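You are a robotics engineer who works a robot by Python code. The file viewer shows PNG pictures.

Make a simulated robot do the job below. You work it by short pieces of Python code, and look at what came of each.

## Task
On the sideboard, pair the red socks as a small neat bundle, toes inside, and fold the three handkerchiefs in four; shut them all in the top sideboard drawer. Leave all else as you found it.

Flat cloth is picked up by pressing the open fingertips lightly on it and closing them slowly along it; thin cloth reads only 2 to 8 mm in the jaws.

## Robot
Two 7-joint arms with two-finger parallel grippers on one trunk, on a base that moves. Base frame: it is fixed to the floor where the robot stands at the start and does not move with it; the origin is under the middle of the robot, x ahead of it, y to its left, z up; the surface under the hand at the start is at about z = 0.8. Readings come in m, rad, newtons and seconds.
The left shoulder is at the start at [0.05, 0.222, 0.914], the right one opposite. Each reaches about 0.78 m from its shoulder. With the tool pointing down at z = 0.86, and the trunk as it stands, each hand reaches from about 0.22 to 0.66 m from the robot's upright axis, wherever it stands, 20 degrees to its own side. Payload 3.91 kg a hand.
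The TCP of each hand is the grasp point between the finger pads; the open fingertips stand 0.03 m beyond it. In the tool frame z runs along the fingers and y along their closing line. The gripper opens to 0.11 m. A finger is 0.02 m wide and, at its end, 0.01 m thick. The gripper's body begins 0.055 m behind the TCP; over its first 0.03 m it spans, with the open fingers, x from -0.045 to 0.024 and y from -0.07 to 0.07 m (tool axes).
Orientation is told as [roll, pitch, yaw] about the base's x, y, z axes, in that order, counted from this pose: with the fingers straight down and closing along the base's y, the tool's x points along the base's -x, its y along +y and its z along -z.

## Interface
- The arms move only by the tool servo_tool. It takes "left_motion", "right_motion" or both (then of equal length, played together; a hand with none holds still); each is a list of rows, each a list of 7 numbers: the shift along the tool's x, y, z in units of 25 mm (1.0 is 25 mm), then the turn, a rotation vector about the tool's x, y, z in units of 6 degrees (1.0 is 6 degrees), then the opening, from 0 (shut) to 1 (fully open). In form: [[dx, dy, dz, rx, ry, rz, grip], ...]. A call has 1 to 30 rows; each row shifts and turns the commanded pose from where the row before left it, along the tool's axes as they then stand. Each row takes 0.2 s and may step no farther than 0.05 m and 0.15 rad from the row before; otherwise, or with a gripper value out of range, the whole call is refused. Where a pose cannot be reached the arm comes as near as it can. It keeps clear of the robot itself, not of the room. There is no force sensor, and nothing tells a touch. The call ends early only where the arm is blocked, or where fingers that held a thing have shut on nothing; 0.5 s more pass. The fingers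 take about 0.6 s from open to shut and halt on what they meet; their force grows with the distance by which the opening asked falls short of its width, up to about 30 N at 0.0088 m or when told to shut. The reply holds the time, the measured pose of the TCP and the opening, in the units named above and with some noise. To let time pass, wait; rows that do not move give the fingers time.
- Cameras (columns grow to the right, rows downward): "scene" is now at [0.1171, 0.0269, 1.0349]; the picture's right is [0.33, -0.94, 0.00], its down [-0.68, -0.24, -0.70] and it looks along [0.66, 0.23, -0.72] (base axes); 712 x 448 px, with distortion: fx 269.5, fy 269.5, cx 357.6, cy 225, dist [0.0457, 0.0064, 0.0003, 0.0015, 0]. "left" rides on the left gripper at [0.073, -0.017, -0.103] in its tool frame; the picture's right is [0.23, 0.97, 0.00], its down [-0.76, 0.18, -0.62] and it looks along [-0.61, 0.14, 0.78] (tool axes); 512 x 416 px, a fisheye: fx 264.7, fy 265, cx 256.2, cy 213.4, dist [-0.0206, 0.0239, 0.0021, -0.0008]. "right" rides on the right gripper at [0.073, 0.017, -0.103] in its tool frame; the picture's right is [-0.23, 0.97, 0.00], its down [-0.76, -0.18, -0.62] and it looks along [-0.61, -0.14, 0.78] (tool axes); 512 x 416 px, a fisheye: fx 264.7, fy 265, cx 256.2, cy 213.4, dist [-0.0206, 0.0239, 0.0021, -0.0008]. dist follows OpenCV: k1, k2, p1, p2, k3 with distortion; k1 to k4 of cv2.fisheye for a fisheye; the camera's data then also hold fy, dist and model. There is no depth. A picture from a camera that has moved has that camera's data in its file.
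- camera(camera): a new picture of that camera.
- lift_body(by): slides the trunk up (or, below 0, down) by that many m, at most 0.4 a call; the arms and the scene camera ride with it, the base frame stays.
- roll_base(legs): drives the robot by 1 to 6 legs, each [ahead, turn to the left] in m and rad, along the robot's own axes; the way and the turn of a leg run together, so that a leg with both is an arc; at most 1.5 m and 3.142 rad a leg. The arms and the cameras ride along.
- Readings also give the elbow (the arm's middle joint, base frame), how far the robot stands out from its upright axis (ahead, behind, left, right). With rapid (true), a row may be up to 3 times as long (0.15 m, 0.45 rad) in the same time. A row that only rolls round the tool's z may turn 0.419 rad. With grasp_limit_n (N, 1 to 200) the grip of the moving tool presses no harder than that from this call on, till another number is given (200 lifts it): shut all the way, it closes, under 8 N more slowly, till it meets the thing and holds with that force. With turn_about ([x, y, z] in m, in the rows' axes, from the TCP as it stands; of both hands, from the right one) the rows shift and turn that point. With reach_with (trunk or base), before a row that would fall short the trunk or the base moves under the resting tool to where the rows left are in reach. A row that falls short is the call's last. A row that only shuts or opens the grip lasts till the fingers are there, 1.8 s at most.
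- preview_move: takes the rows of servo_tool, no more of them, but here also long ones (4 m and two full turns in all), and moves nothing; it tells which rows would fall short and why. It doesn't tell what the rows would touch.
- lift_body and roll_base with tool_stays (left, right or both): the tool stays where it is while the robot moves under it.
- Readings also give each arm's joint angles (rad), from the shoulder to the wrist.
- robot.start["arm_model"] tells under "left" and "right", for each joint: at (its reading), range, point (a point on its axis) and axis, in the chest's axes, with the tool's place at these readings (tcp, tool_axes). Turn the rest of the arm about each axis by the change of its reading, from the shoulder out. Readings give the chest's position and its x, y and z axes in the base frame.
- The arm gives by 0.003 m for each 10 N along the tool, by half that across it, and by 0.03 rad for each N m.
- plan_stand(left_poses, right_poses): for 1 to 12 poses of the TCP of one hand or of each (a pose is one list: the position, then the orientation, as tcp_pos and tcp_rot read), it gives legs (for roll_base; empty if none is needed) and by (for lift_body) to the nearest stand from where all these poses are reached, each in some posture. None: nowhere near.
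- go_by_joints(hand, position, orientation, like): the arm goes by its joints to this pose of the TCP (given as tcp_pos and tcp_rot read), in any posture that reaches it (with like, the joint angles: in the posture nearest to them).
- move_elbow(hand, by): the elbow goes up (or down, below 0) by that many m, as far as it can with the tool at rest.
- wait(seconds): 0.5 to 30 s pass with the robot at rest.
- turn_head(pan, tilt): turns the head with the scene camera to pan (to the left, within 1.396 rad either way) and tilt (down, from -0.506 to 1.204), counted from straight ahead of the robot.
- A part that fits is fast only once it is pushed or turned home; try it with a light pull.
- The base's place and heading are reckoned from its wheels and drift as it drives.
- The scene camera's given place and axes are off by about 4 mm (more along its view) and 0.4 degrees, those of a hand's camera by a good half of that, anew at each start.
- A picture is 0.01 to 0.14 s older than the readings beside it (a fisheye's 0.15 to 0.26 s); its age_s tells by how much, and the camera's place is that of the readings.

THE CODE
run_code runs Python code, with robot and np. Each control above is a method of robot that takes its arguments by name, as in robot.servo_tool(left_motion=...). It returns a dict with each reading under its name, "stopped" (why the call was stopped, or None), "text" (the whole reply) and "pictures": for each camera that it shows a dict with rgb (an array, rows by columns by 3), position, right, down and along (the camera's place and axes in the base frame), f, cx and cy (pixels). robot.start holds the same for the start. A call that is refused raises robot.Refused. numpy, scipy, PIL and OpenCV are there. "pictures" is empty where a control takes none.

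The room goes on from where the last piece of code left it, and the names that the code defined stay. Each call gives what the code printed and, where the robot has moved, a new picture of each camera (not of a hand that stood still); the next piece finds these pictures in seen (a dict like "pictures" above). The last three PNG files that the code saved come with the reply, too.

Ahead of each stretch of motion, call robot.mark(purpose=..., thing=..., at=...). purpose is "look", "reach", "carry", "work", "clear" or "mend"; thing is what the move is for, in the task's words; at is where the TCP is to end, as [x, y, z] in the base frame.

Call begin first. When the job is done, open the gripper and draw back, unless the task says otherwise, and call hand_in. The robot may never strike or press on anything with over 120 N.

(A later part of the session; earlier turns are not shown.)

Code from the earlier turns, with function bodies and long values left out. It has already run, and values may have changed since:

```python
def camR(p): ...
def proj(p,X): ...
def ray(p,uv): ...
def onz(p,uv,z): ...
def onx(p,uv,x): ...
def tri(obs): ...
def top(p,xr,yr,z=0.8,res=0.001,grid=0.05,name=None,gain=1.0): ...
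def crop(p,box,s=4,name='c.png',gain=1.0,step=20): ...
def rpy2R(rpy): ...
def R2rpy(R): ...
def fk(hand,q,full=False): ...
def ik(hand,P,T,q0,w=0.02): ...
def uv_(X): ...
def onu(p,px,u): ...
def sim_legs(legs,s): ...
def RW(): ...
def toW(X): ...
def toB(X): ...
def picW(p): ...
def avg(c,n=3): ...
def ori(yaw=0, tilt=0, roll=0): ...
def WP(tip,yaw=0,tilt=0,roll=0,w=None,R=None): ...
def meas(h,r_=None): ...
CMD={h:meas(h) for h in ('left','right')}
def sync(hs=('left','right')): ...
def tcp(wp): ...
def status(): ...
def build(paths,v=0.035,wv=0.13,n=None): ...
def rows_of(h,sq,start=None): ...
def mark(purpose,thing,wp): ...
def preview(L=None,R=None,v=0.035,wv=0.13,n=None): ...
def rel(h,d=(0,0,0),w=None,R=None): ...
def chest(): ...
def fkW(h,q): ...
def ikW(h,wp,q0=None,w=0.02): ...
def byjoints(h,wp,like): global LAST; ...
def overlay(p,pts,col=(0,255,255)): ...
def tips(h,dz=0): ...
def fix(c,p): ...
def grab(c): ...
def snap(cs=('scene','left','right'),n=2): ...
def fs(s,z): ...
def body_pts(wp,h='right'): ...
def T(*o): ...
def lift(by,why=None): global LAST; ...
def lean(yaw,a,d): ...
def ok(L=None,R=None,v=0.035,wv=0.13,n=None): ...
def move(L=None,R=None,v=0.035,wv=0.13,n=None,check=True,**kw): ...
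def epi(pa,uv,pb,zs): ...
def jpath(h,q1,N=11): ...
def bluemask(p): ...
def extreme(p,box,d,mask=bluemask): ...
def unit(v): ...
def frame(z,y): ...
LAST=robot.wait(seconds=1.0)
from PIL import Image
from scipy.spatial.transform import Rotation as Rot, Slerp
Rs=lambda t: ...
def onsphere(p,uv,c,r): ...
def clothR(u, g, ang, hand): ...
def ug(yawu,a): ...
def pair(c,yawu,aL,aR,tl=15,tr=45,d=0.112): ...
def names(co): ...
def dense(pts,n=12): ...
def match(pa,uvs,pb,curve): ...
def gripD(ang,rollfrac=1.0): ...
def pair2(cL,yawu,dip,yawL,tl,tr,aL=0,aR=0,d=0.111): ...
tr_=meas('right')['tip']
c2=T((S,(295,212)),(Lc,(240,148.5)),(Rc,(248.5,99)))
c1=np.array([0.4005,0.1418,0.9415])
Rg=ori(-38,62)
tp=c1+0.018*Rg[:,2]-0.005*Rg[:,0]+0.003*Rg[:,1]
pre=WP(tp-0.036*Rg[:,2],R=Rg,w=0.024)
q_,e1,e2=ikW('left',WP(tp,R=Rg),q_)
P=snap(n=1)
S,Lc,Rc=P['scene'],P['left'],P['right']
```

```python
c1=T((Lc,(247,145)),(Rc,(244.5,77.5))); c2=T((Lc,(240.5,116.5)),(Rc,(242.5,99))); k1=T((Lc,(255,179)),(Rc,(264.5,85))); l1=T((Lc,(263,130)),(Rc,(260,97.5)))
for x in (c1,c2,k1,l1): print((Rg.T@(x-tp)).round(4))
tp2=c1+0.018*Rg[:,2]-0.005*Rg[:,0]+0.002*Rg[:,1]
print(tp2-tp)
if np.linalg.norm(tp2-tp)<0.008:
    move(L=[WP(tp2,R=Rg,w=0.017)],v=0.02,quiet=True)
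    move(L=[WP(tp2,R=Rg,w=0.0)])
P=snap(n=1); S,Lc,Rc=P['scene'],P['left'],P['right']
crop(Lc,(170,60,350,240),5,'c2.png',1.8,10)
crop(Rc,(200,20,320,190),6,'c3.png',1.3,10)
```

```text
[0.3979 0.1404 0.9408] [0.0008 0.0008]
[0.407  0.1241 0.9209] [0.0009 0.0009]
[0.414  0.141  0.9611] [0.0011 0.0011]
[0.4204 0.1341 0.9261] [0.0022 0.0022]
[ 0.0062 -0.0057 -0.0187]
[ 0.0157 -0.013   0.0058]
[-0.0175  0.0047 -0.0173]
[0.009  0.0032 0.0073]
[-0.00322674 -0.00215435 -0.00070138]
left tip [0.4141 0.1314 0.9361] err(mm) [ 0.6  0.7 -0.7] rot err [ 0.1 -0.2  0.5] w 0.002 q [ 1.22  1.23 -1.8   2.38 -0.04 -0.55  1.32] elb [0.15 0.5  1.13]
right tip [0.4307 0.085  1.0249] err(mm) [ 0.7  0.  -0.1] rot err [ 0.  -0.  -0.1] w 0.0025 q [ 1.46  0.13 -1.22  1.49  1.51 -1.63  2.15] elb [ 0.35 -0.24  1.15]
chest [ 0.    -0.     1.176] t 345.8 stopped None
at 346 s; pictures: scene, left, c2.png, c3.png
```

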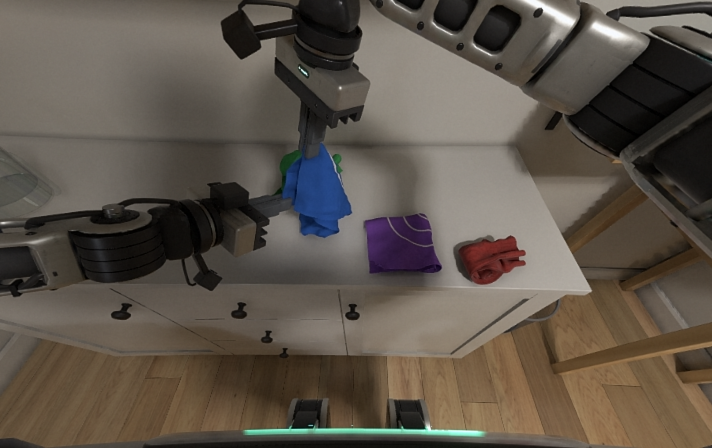

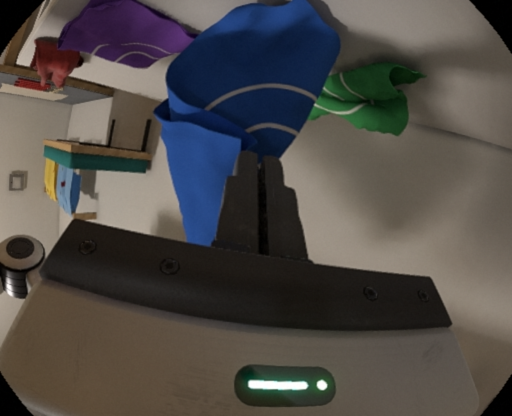

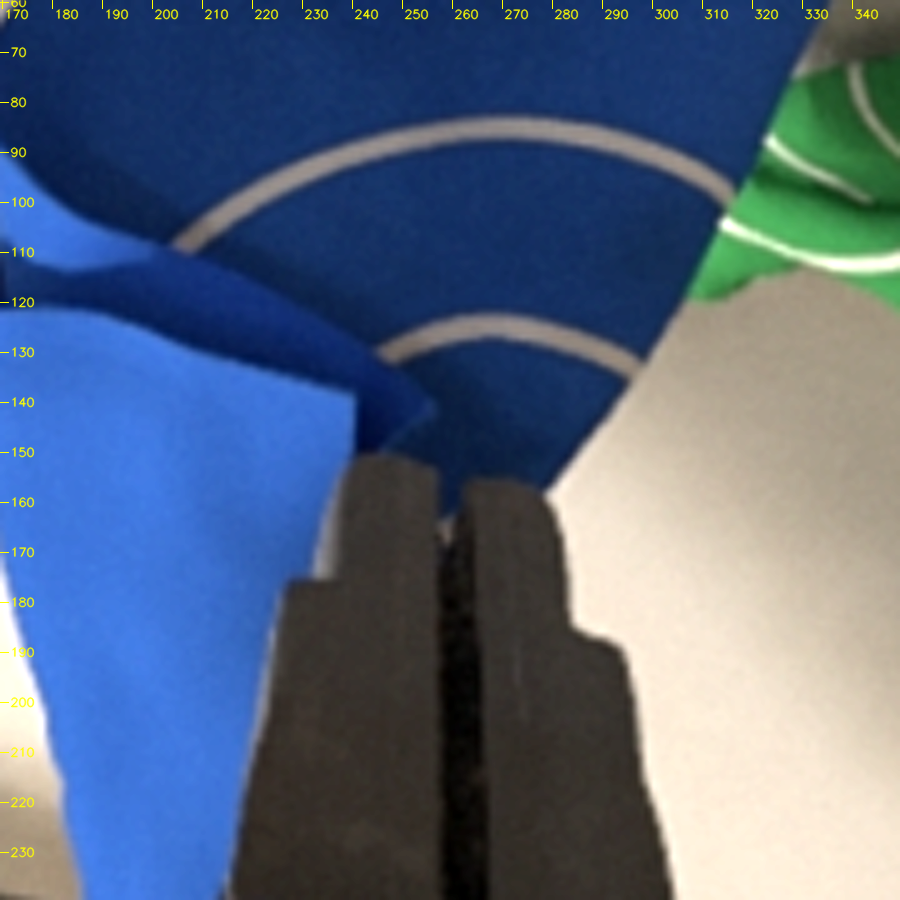

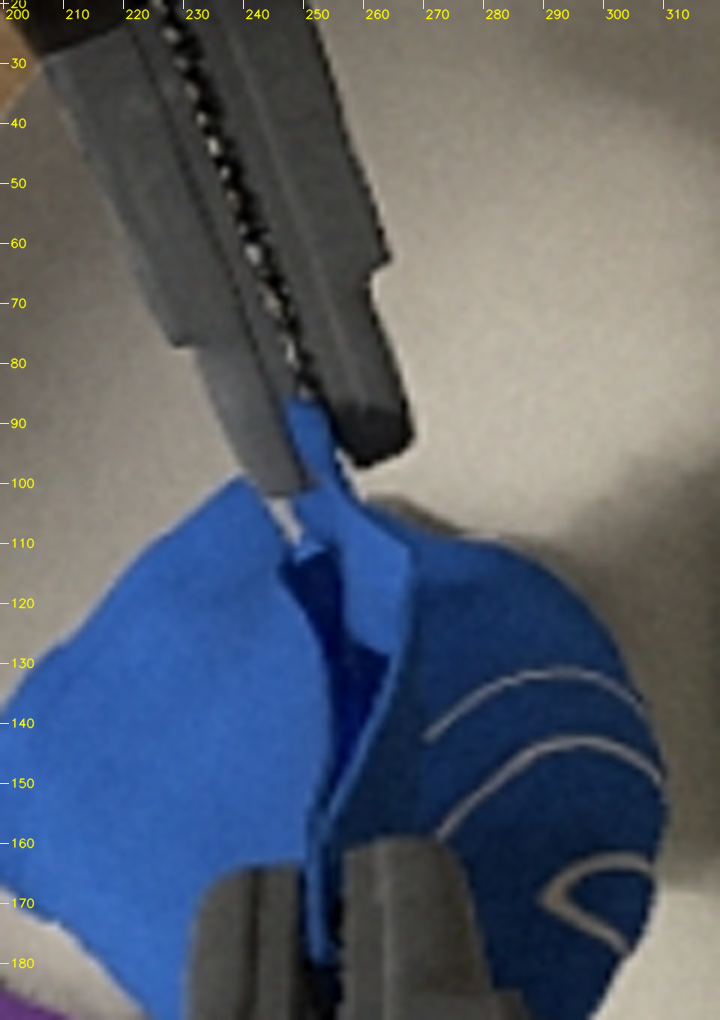

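```python
Ls=[WP((0.414,0.14,0.95),-42,60,w=0),WP((0.415,0.19,1.03),-62,48,w=0),WP((0.415,0.23,1.11),-85,36,w=0)]
Rs_=[WP((0.43,0.04,1.04),-20,-3,8,w=0.035),WP((0.42,0.0,1.01),35,18,8,w=0.05),WP((0.41,0.04,0.94),82,50,0,w=0.05)]
print(ok(L=Ls,R=Rs_))
mark('mend','blue handkerchief',Ls[-1])
move(R=[WP(CMD['right']['tip']+np.array([0,0,0.002]),R=CMD['right']['R'],w=0.025)],quiet=True)
move(L=Ls,R=Rs_,v=0.03,wv=0.13)
P=snap(n=1); S,Lc,Rc=P['scene'],P['left'],P['right']
crop(S,(130,60,400,300),4,'c1.png',1.8,20)
crop(Rc,(130,20,400,280),4,'c3.png',1.8,20)
```

```text
True
left tip [0.4145 0.2318 1.1094] err(mm) [-0.5  1.8 -0.6] rot err [-0.1 -0.2  0.3] w 0.002 q [ 2.12  1.19 -1.88  1.78  2.31 -1.34 -0.94] elb [0.15 0.5  1.24]
right tip [0.4108 0.0404 0.9403] err(mm) [0.8 0.4 0.3] rot err [0.  0.2 0. ] w 0.0486 q [ 1.03  0.68 -1.25  1.96  1.4  -0.84 -0.29] elb [ 0.27 -0.39  1.06]
chest [-0.     0.     1.176] t 351.2 stopped None
at 352 s; pictures: scene, right, left, c1.png, c3.png
```

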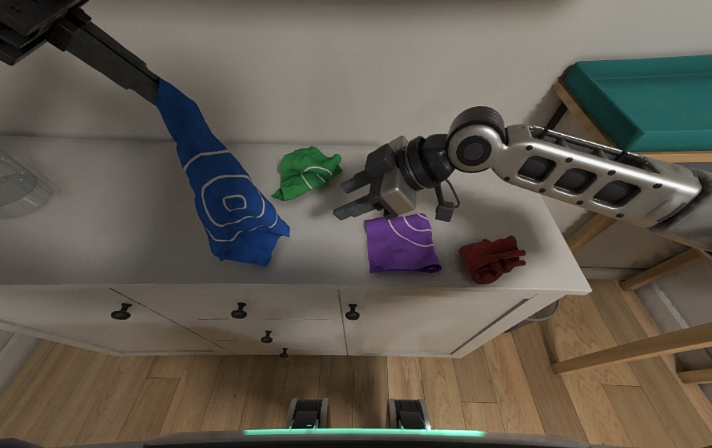

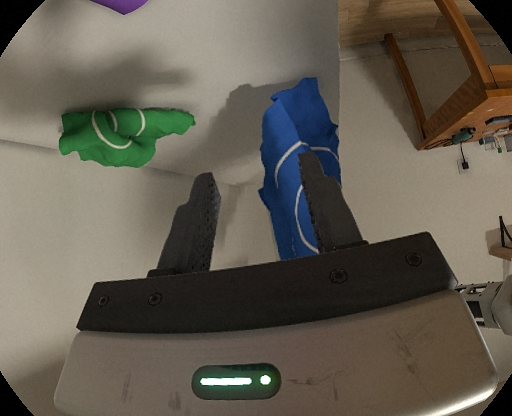

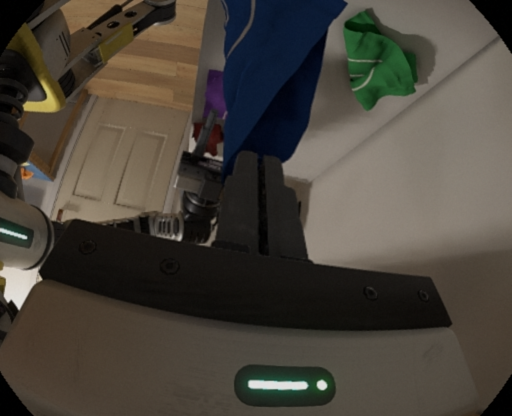

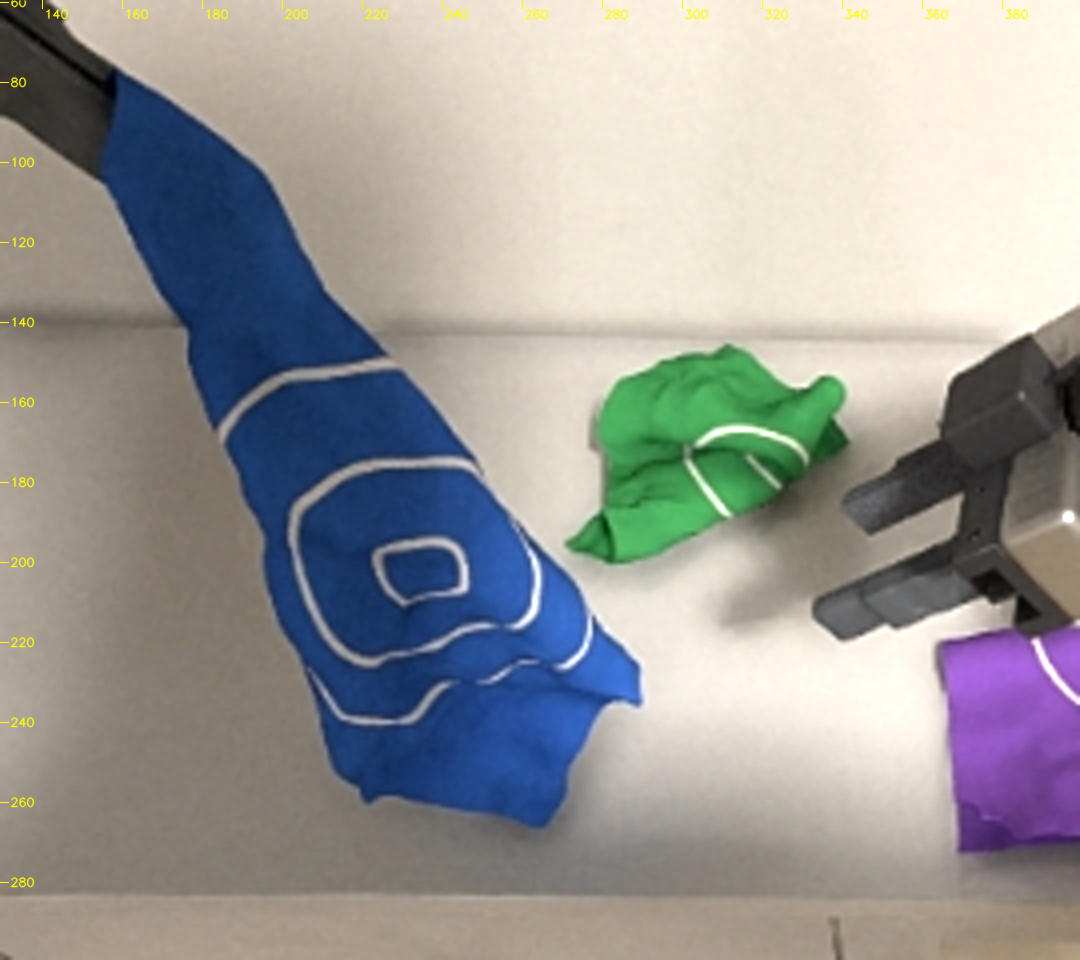

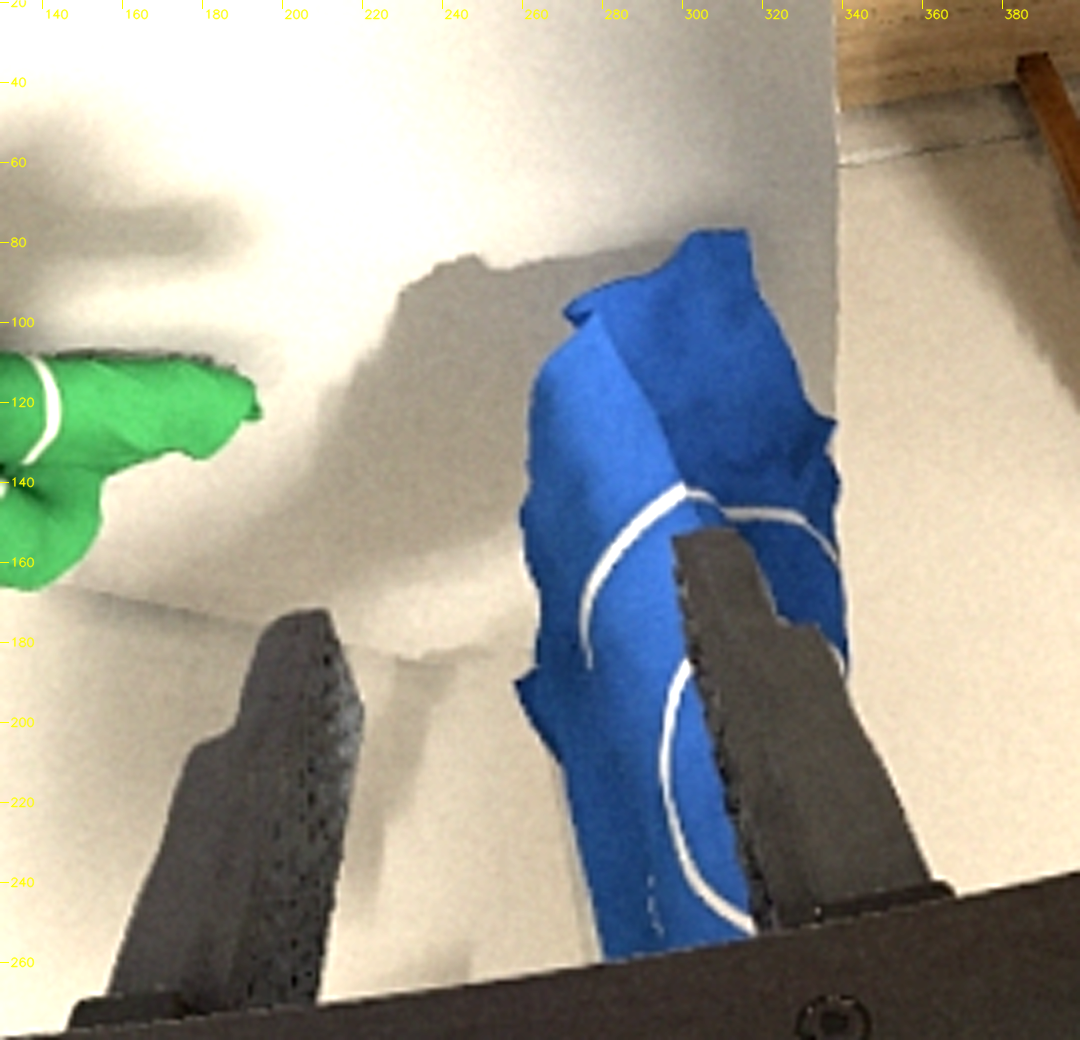

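```python
P=snap(n=1); S,Lc,Rc=P['scene'],P['left'],P['right']
crop(S,(200,180,310,280),9,'c1.png',1.8,10)
crop(Rc,(240,60,350,260),5,'c3.png',1.8,10)
crop(Lc,(200,0,400,200),4,'c2.png',2.5,20)
tl_=meas('left')['tip']
for a_,b_ in [((289,235),(278,99)),((289,235),(271,97)),((265,266),(316,77)),((221,260),(338,125))]:
    x=T((S,a_),(Rc,b_)); print('   dist',np.linalg.norm(x-tl_).round(3))
x=T((Lc,(346,3)),(Rc,(258,190))); print(np.linalg.norm(x-tl_))
```

```text
[0.3997 0.1419 0.8487] [0.0002 0.0002]
   dist 0.276
[0.4056 0.1445 0.8421] [0.0016 0.0016]
   dist 0.281
[0.353  0.189  0.8084] [0.0004 0.0004]
   dist 0.31
[0.3385 0.2495 0.8566] [0.0003 0.0003]
   dist 0.265
[0.4705 0.2624 0.9204] [0.0007 0.0007]
0.199424222979786
at 352 s; pictures: c1.png, c3.png, c2.png
```

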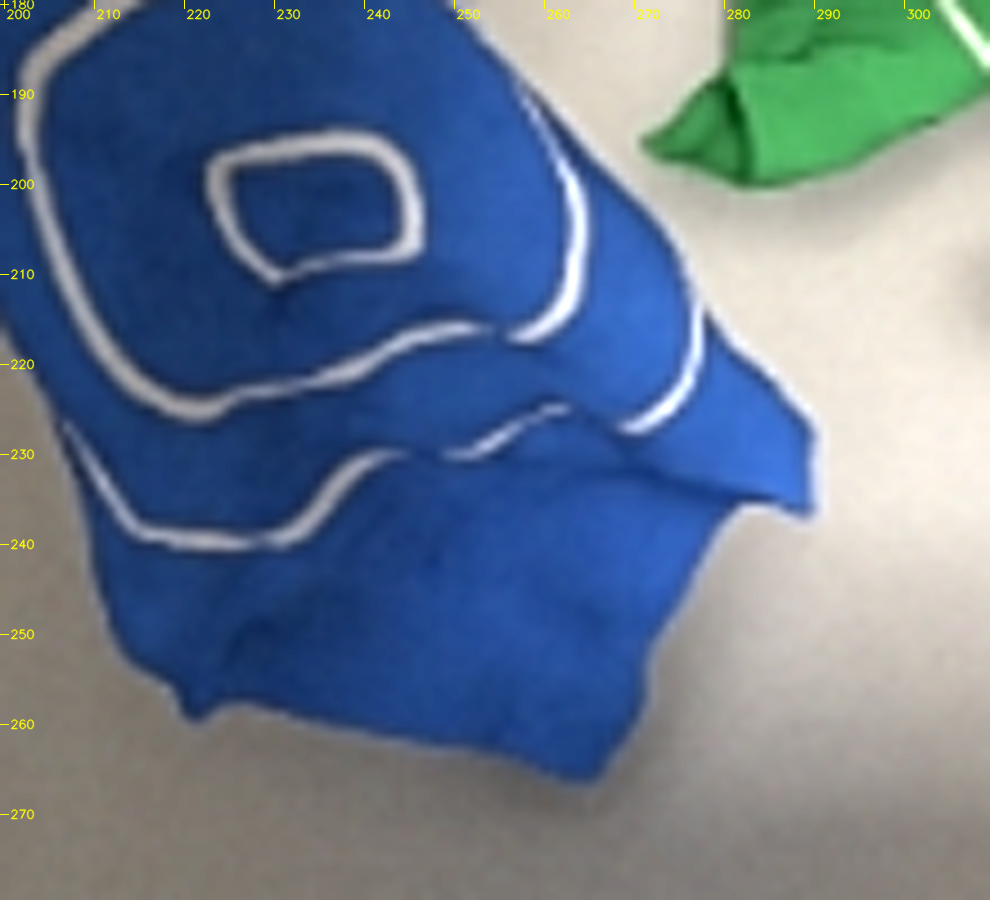

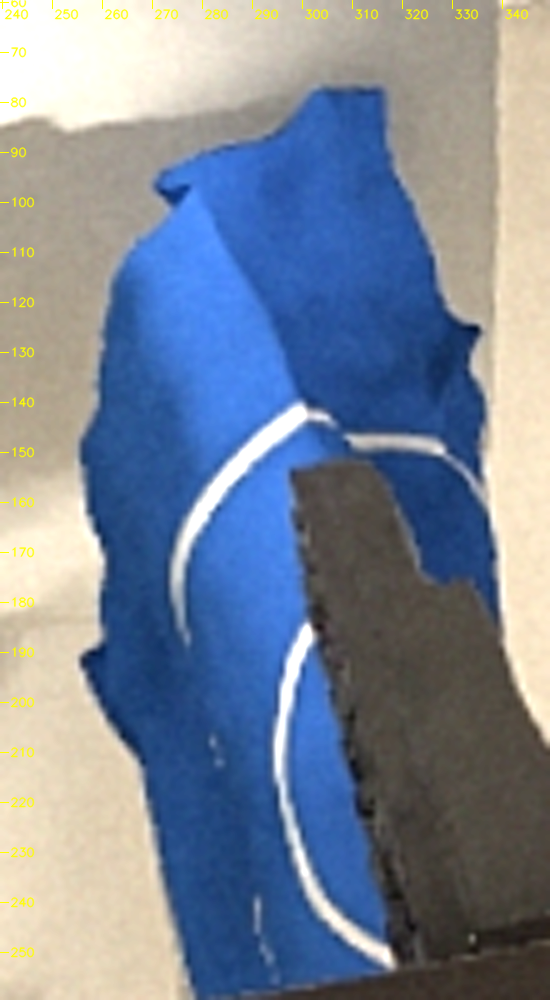

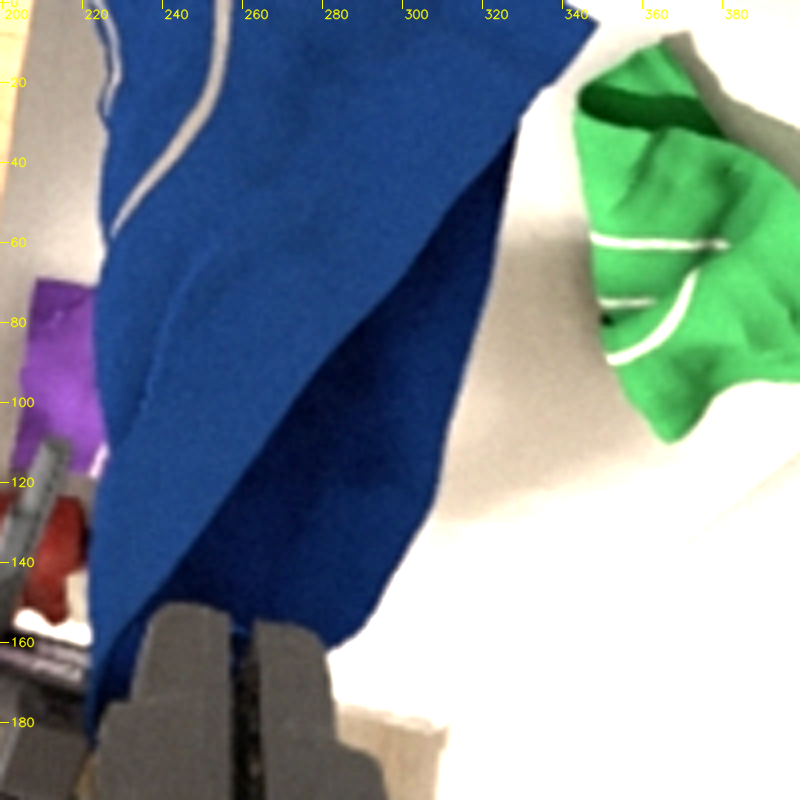

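```python
for uv_ in [(256,190),(255.5,148),(260,130),(262,115),(268,106),(259,175)]:
    print(uv_,[x.round(3) for x in onsphere(Rc,uv_,tl_,0.243)])
print('left cam'); print([x.round(3) for x in onsphere(Lc,(348,6),tl_,0.243)])
sil=[(277,258),(268,210),(260,180),(256,148),(262,115),(277,99)]
for u_,row in zip([(290,155),(308,125),(318,80),(327,35)],match(Lc,[(290,155),(308,125),(318,80),(327,35)],Rc,sil)):
    print(u_,[(x.round(3).tolist(),round(np.linalg.norm(x-tl_),3),c_.round(0).tolist(),round(d_,4)) for x,c_,d_ in row])
print(T((S,(195,102)),(Lc,(308,125))), T((S,(290,227)),(Rc,(262,115))))
im=Image.fromarray(np.clip(Lc['rgb']*2.2,0,255).astype(np.uint8)).resize((1024,832),Image.LANCZOS); im.save('c2.png')
print(Lc['position'],Rc['position'])
```

```text
(256, 190) [array([0.415, 0.05 , 0.948]), array([0.495, 0.343, 0.909])]
(255.5, 148) [array([0.421, 0.096, 0.908]), array([0.453, 0.225, 0.869])]
(260, 130) [array([0.425, 0.143, 0.876])]
(262, 115) [array([0.417, 0.127, 0.868])]
(268, 106) [array([0.408, 0.119, 0.864])]
(259, 175) [array([0.414, 0.06 , 0.937]), array([0.477, 0.314, 0.889])]
left cam
[array([0.354, 0.406, 1.268]), array([0.489, 0.243, 0.878])]
(290, 155) [([0.465, 0.15, 1.045], np.float64(0.116), [277.0, 258.0], np.float64(-0.05))]
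(308, 125) [([0.465, 0.19, 1.033], np.float64(0.101), [277.0, 258.0], np.float64(-0.031))]
(318, 80) [([0.454, 0.231, 1.018], np.float64(0.1), [277.0, 258.0], np.float64(-0.002))]
(327, 35) [([0.455, 0.248, 0.973], np.float64(0.143), [271.0, 226.0], np.float64(0.0019))]
[0.4515 0.2304 1.0745] [0.0087 0.0087]
[0.416  0.1409 0.8594] [0.0042 0.0042]
[0.45148359 0.23035539 1.07449128] [0.41597659 0.14090637 0.8594184 ]
[0.38613893 0.36670311 1.17532384] [ 0.3727494  -0.10441512  0.96819728]
at 352 s; pictures: c2.png
```

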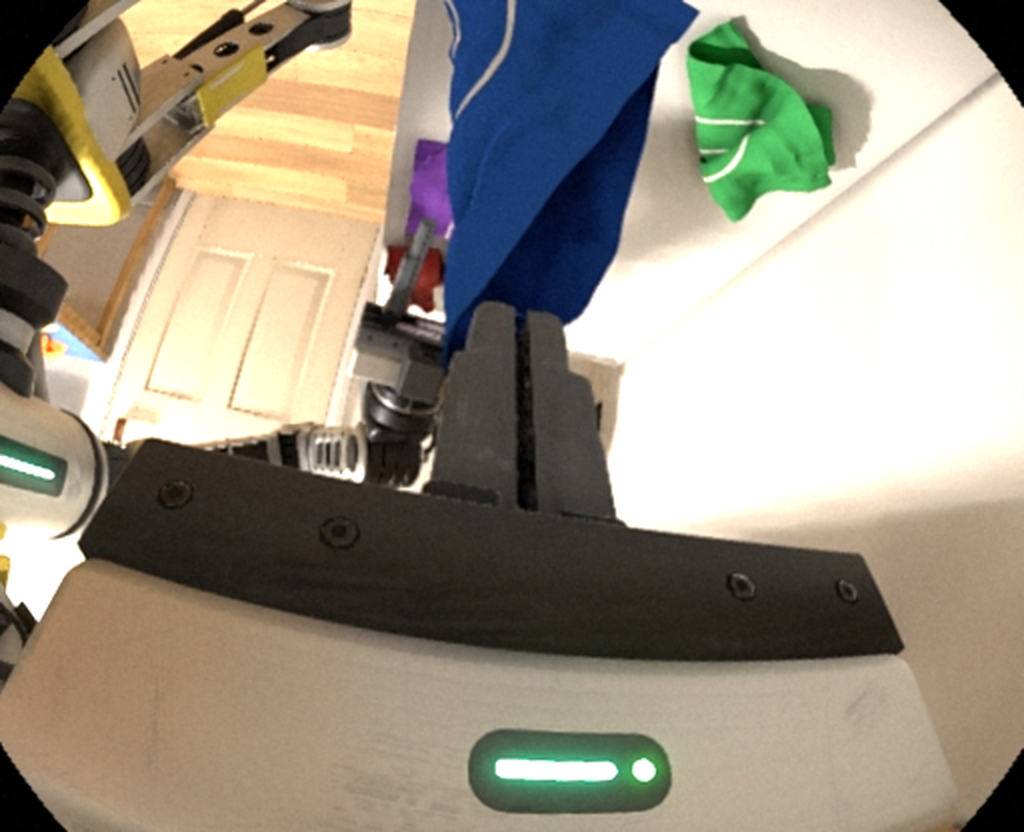

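```python
Ls=[WP((0.40,0.24,1.115),-128,24,-8,w=0),WP((0.39,0.25,1.115),-175,10,-18,w=0)]
print((Ls[1]['R'][:,2]).round(2))
if Ls[1]['R'][1,2]>0:
    Ls=[WP((0.40,0.24,1.115),-128,24,8,w=0),WP((0.39,0.25,1.115),-175,10,18,w=0)]; print((Ls[1]['R'][:,2]).round(2))
Rs_=[WP((0.41,0.05,0.935),90,50,0,w=0.05),WP((0.415,0.07,0.93),100,50,0,w=0.05)]
qL=np.array(LAST['left_joint angles']); qR=np.array(LAST['right_joint angles'])
for a,b in zip(Ls,Rs_):
    qL,e1,_=ikW('left',a,qL); qR,e2,_=ikW('right',b,qR); print(qL.round(2),qR.round(2),round(e1,4),round(e2,4),(a['tip']-0.22*a['R'][:,2]).round(2))
mark('mend','blue handkerchief',Ls[-1])
move(L=Ls,R=Rs_,v=0.03,wv=0.12)
robot.wait(seconds=0.5)
P=snap(n=1); S,Lc,Rc=P['scene'],P['left'],P['right']
crop(S,(110,60,380,300),4,'c1.png',1.8,20)
crop(Rc,(130,20,400,280),4,'c3.png',1.8,20)
```

```text
[-0.19  0.29 -0.94]
[-0.14 -0.32 -0.94]
[ 2.1   1.04 -1.82  1.67  2.28 -1.62 -1.55] [ 1.03  0.62 -1.24  1.86  1.56 -0.9  -0.53] 0.0 0.0 [0.43 0.33 1.31]
[ 2.06  1.05 -1.72  1.71  2.2  -1.7  -2.31] [ 1.04  0.5  -1.21  1.67  1.7  -1.02 -0.79] 0.0 0.0 [0.42 0.32 1.32]
left tip [0.3891 0.2516 1.1136] err(mm) [-0.9  1.6 -1.4] rot err [-0.1 -0.3  0.2] w 0.002 q [ 2.02  1.06 -1.68  1.72  2.18 -1.71 -2.3 ] elb [0.19 0.48 1.24]
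right tip [0.416  0.0703 0.9302] err(mm) [1.  0.3 0.2] rot err [-0.2  0.3 -0.1] w 0.0486 q [ 1.07  0.5  -1.25  1.67  1.73 -1.   -0.8 ] elb [ 0.3  -0.34  1.05]
chest [ 0.    -0.     1.175] t 355.2 stopped None
at 356 s; pictures: scene, right, left, c1.png, c3.png
```

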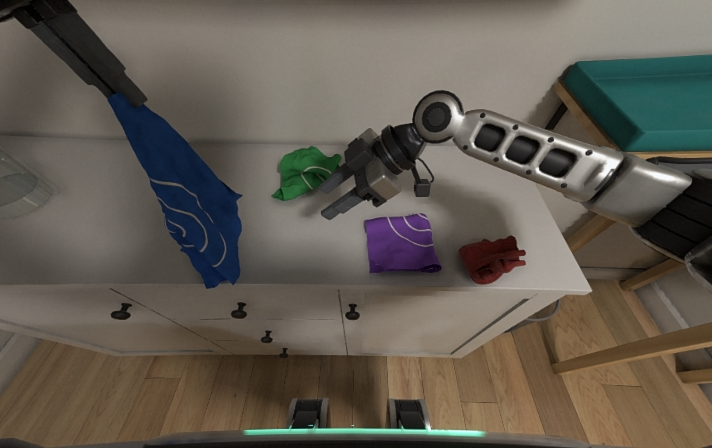

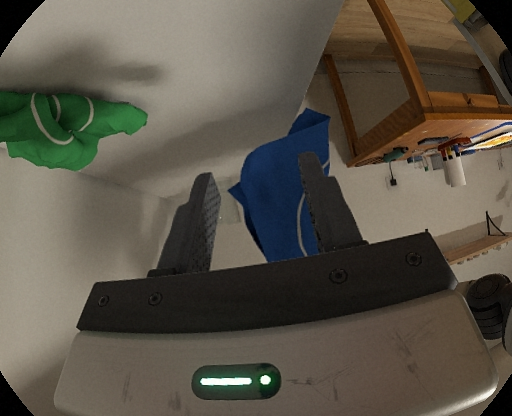

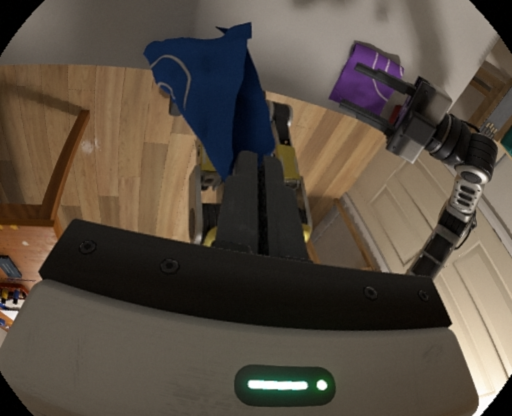

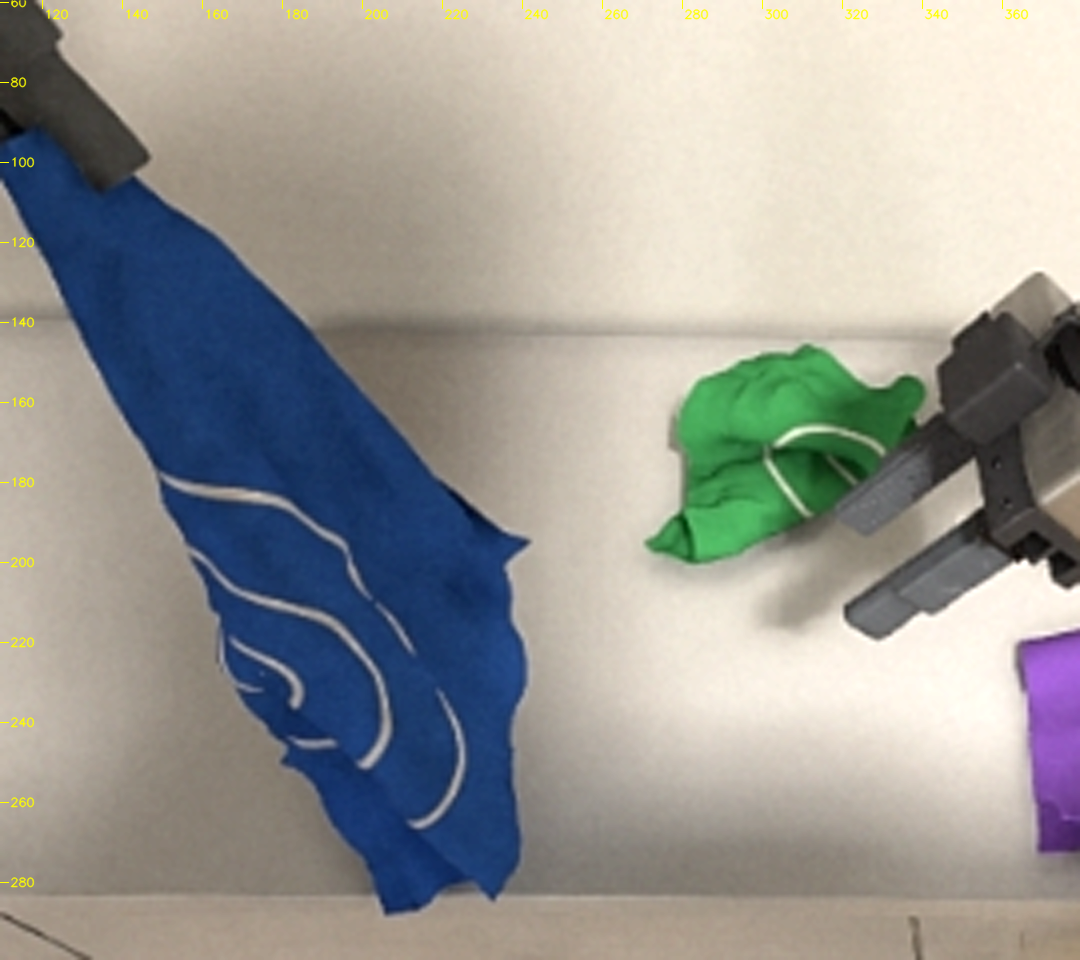

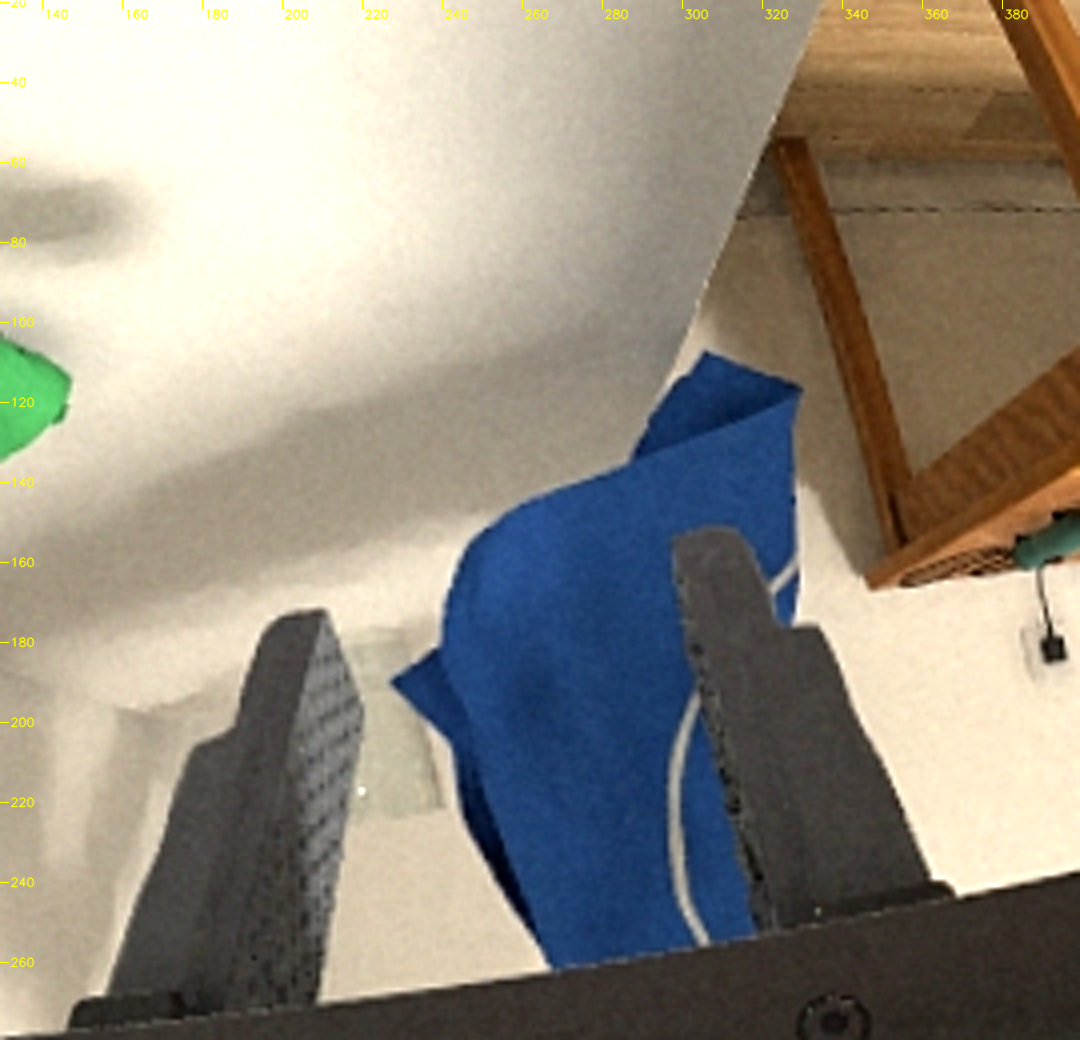

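```python
crop(Lc,(130,0,330,200),5,'c2.png',3.0,20)
crop(S,(195,160,275,260),10,'c1.png',2.5,10)
crop(Rc,(215,130,315,270),7,'c3.png',2.2,10)
tl_=meas('left')['tip']
x=T((S,(242,195)),(Rc,(227.5,189.5))); print(np.linalg.norm(x-tl_), proj(Lc,[x]))
for uv_ in [(250,23),(217,28),(251,38)]:
    print(uv_,[x.round(3) for x in onsphere(Lc,uv_,tl_,0.24)])
```

```text
[0.442  0.2211 0.9137] [0. 0.]
0.2090319538614853 [[251.3717769   25.65602399]]
(250, 23) [array([0.485, 0.345, 1.313]), array([0.441, 0.214, 0.882])]
(217, 28) [array([0.49 , 0.336, 1.314]), array([0.422, 0.25 , 0.876])]
(251, 38) [array([0.49 , 0.347, 1.31 ]), array([0.422, 0.205, 0.881])]
at 356 s; pictures: c2.png, c1.png, c3.png
```

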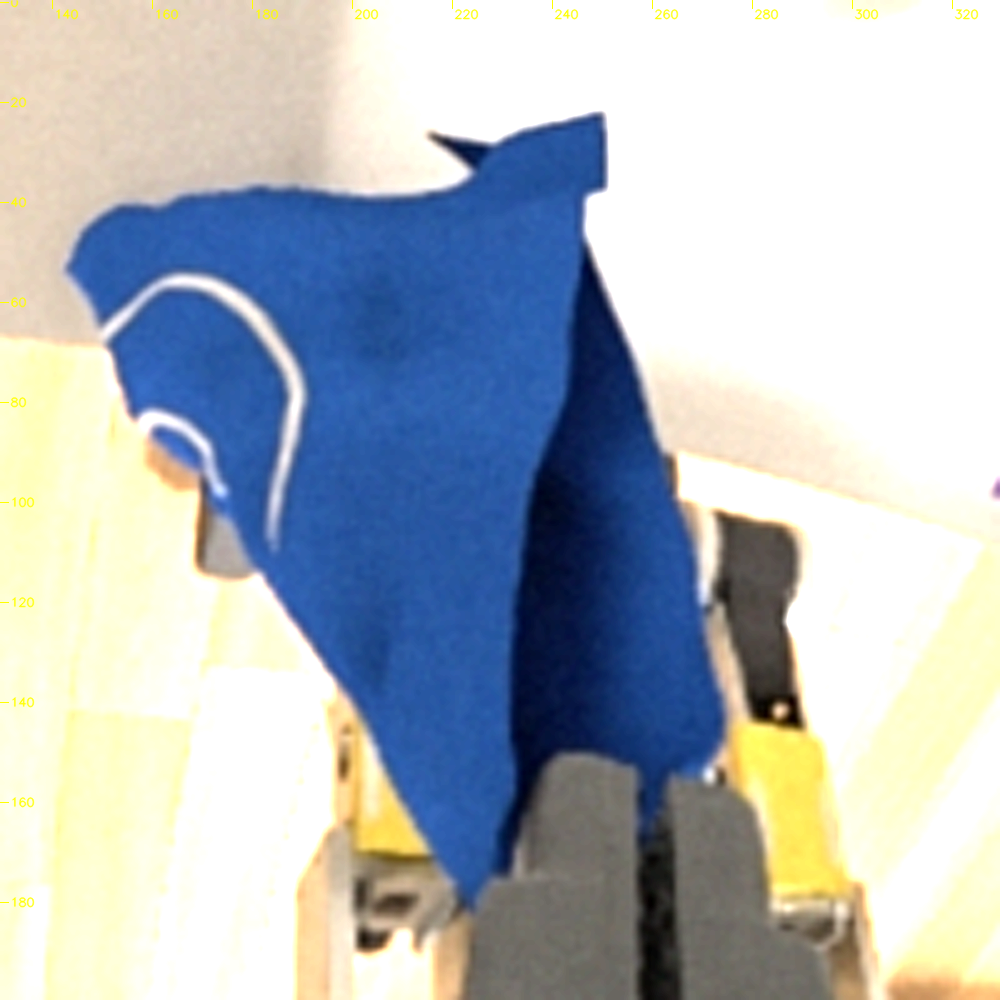

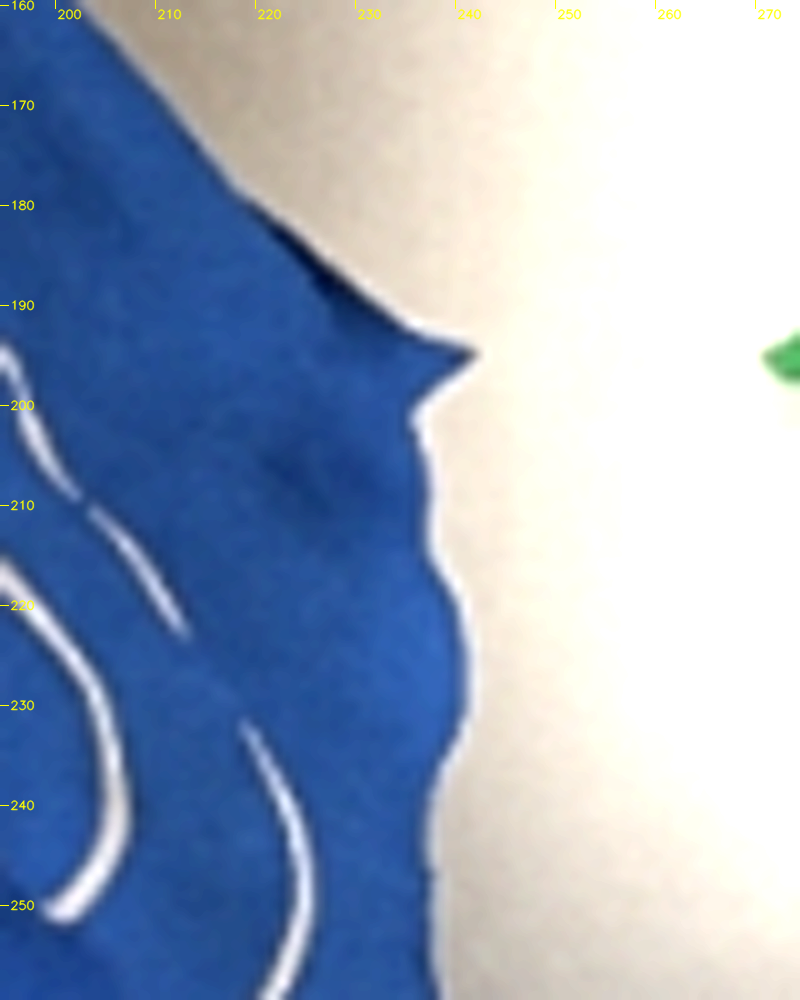

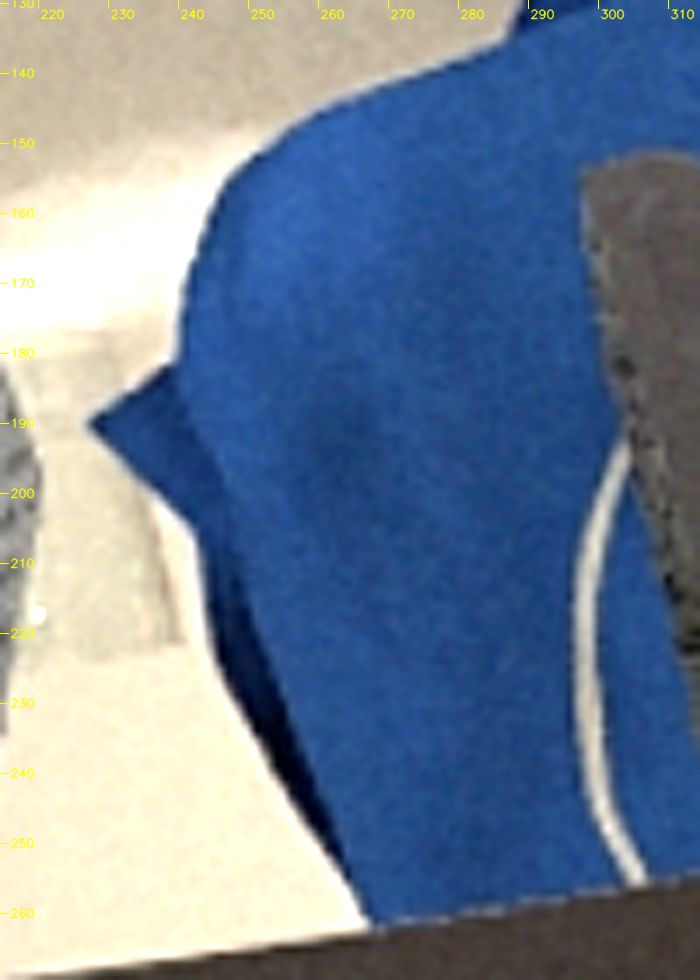

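```python
zdir=unit(np.array([0,-0.30,-0.95]))
def spinR(yaw):
    Rv=ori(yaw,0); ax=np.cross([0,0,-1.],zdir); return Rot.from_rotvec(unit(ax)*np.arcsin(np.linalg.norm(ax))).as_matrix()@Rv
Ls=[WP((0.42,0.25,1.12),R=spinR(-135),w=0)]+[WP((0.42,0.25,1.12),R=spinR(y_),w=0) for y_ in (-65,5,75)]
qL=np.array(LAST['left_joint angles'])
for a in Ls:
    qL,e1,_=ikW('left',a,qL); print(qL.round(2),round(e1,4))
print(ok(L=Ls,wv=0.14))
```

```text
[ 2.1   1.03 -1.75  1.7   2.11 -1.61 -1.66] 0.0
[ 2.21  1.02 -1.91  1.7   2.17 -1.56 -0.48] 0.0
[ 2.35  0.98 -2.09  1.7   2.24 -1.49  0.7 ] 0.0
[ 2.5   0.91 -2.32  1.7   2.35 -1.4   1.84] 0.0
True
at 356 s; pictures: scene
```

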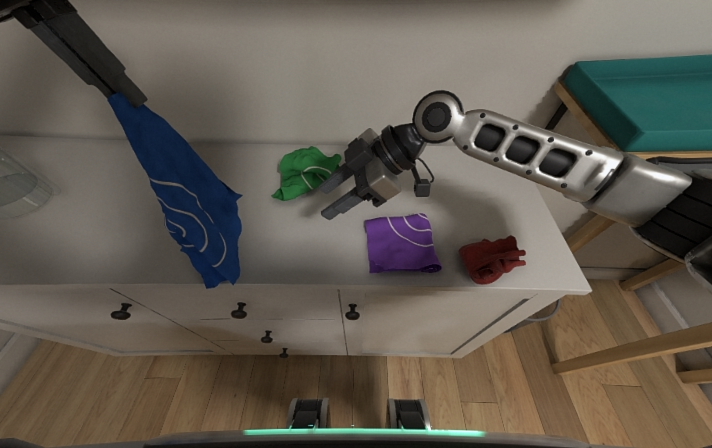

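```python
Rs_=[WP((0.41,0.065,0.94),92,50,w=0.05),WP((0.395,0.06,0.95),82,52,w=0.05),WP((0.38,0.06,0.955),72,54,w=0.05),WP((0.37,0.08,0.955),66,55,w=0.045)]
mark('mend','blue handkerchief',Ls[-1])
move(L=Ls,R=Rs_,v=0.03,wv=0.148)
P=snap(n=1); S,Lc,Rc=P['scene'],P['left'],P['right']
crop(S,(110,60,380,300),4,'c1.png',1.8,20)
crop(Rc,(130,20,400,280),4,'c3.png',1.8,20)
```

```text
left tip [0.4193 0.2511 1.1189] err(mm) [-0.7  1.1 -1.1] rot err [-0.2 -0.3  0.6] w 0.002 q [ 2.39  0.98 -2.16  1.72  2.26 -1.46  1.91] elb [0.17 0.46 1.3 ]
right tip [0.3709 0.0802 0.9557] err(mm) [0.9 0.2 0.7] rot err [-0.1  0.4 -0.1] w 0.0455 q [ 0.89  0.58 -1.25  2.23  0.7  -0.94  0.44] elb [ 0.26 -0.36  1.02]
chest [0.    0.    1.176] t 362.9 stopped None
at 363 s; pictures: scene, right, left, c1.png, c3.png
```

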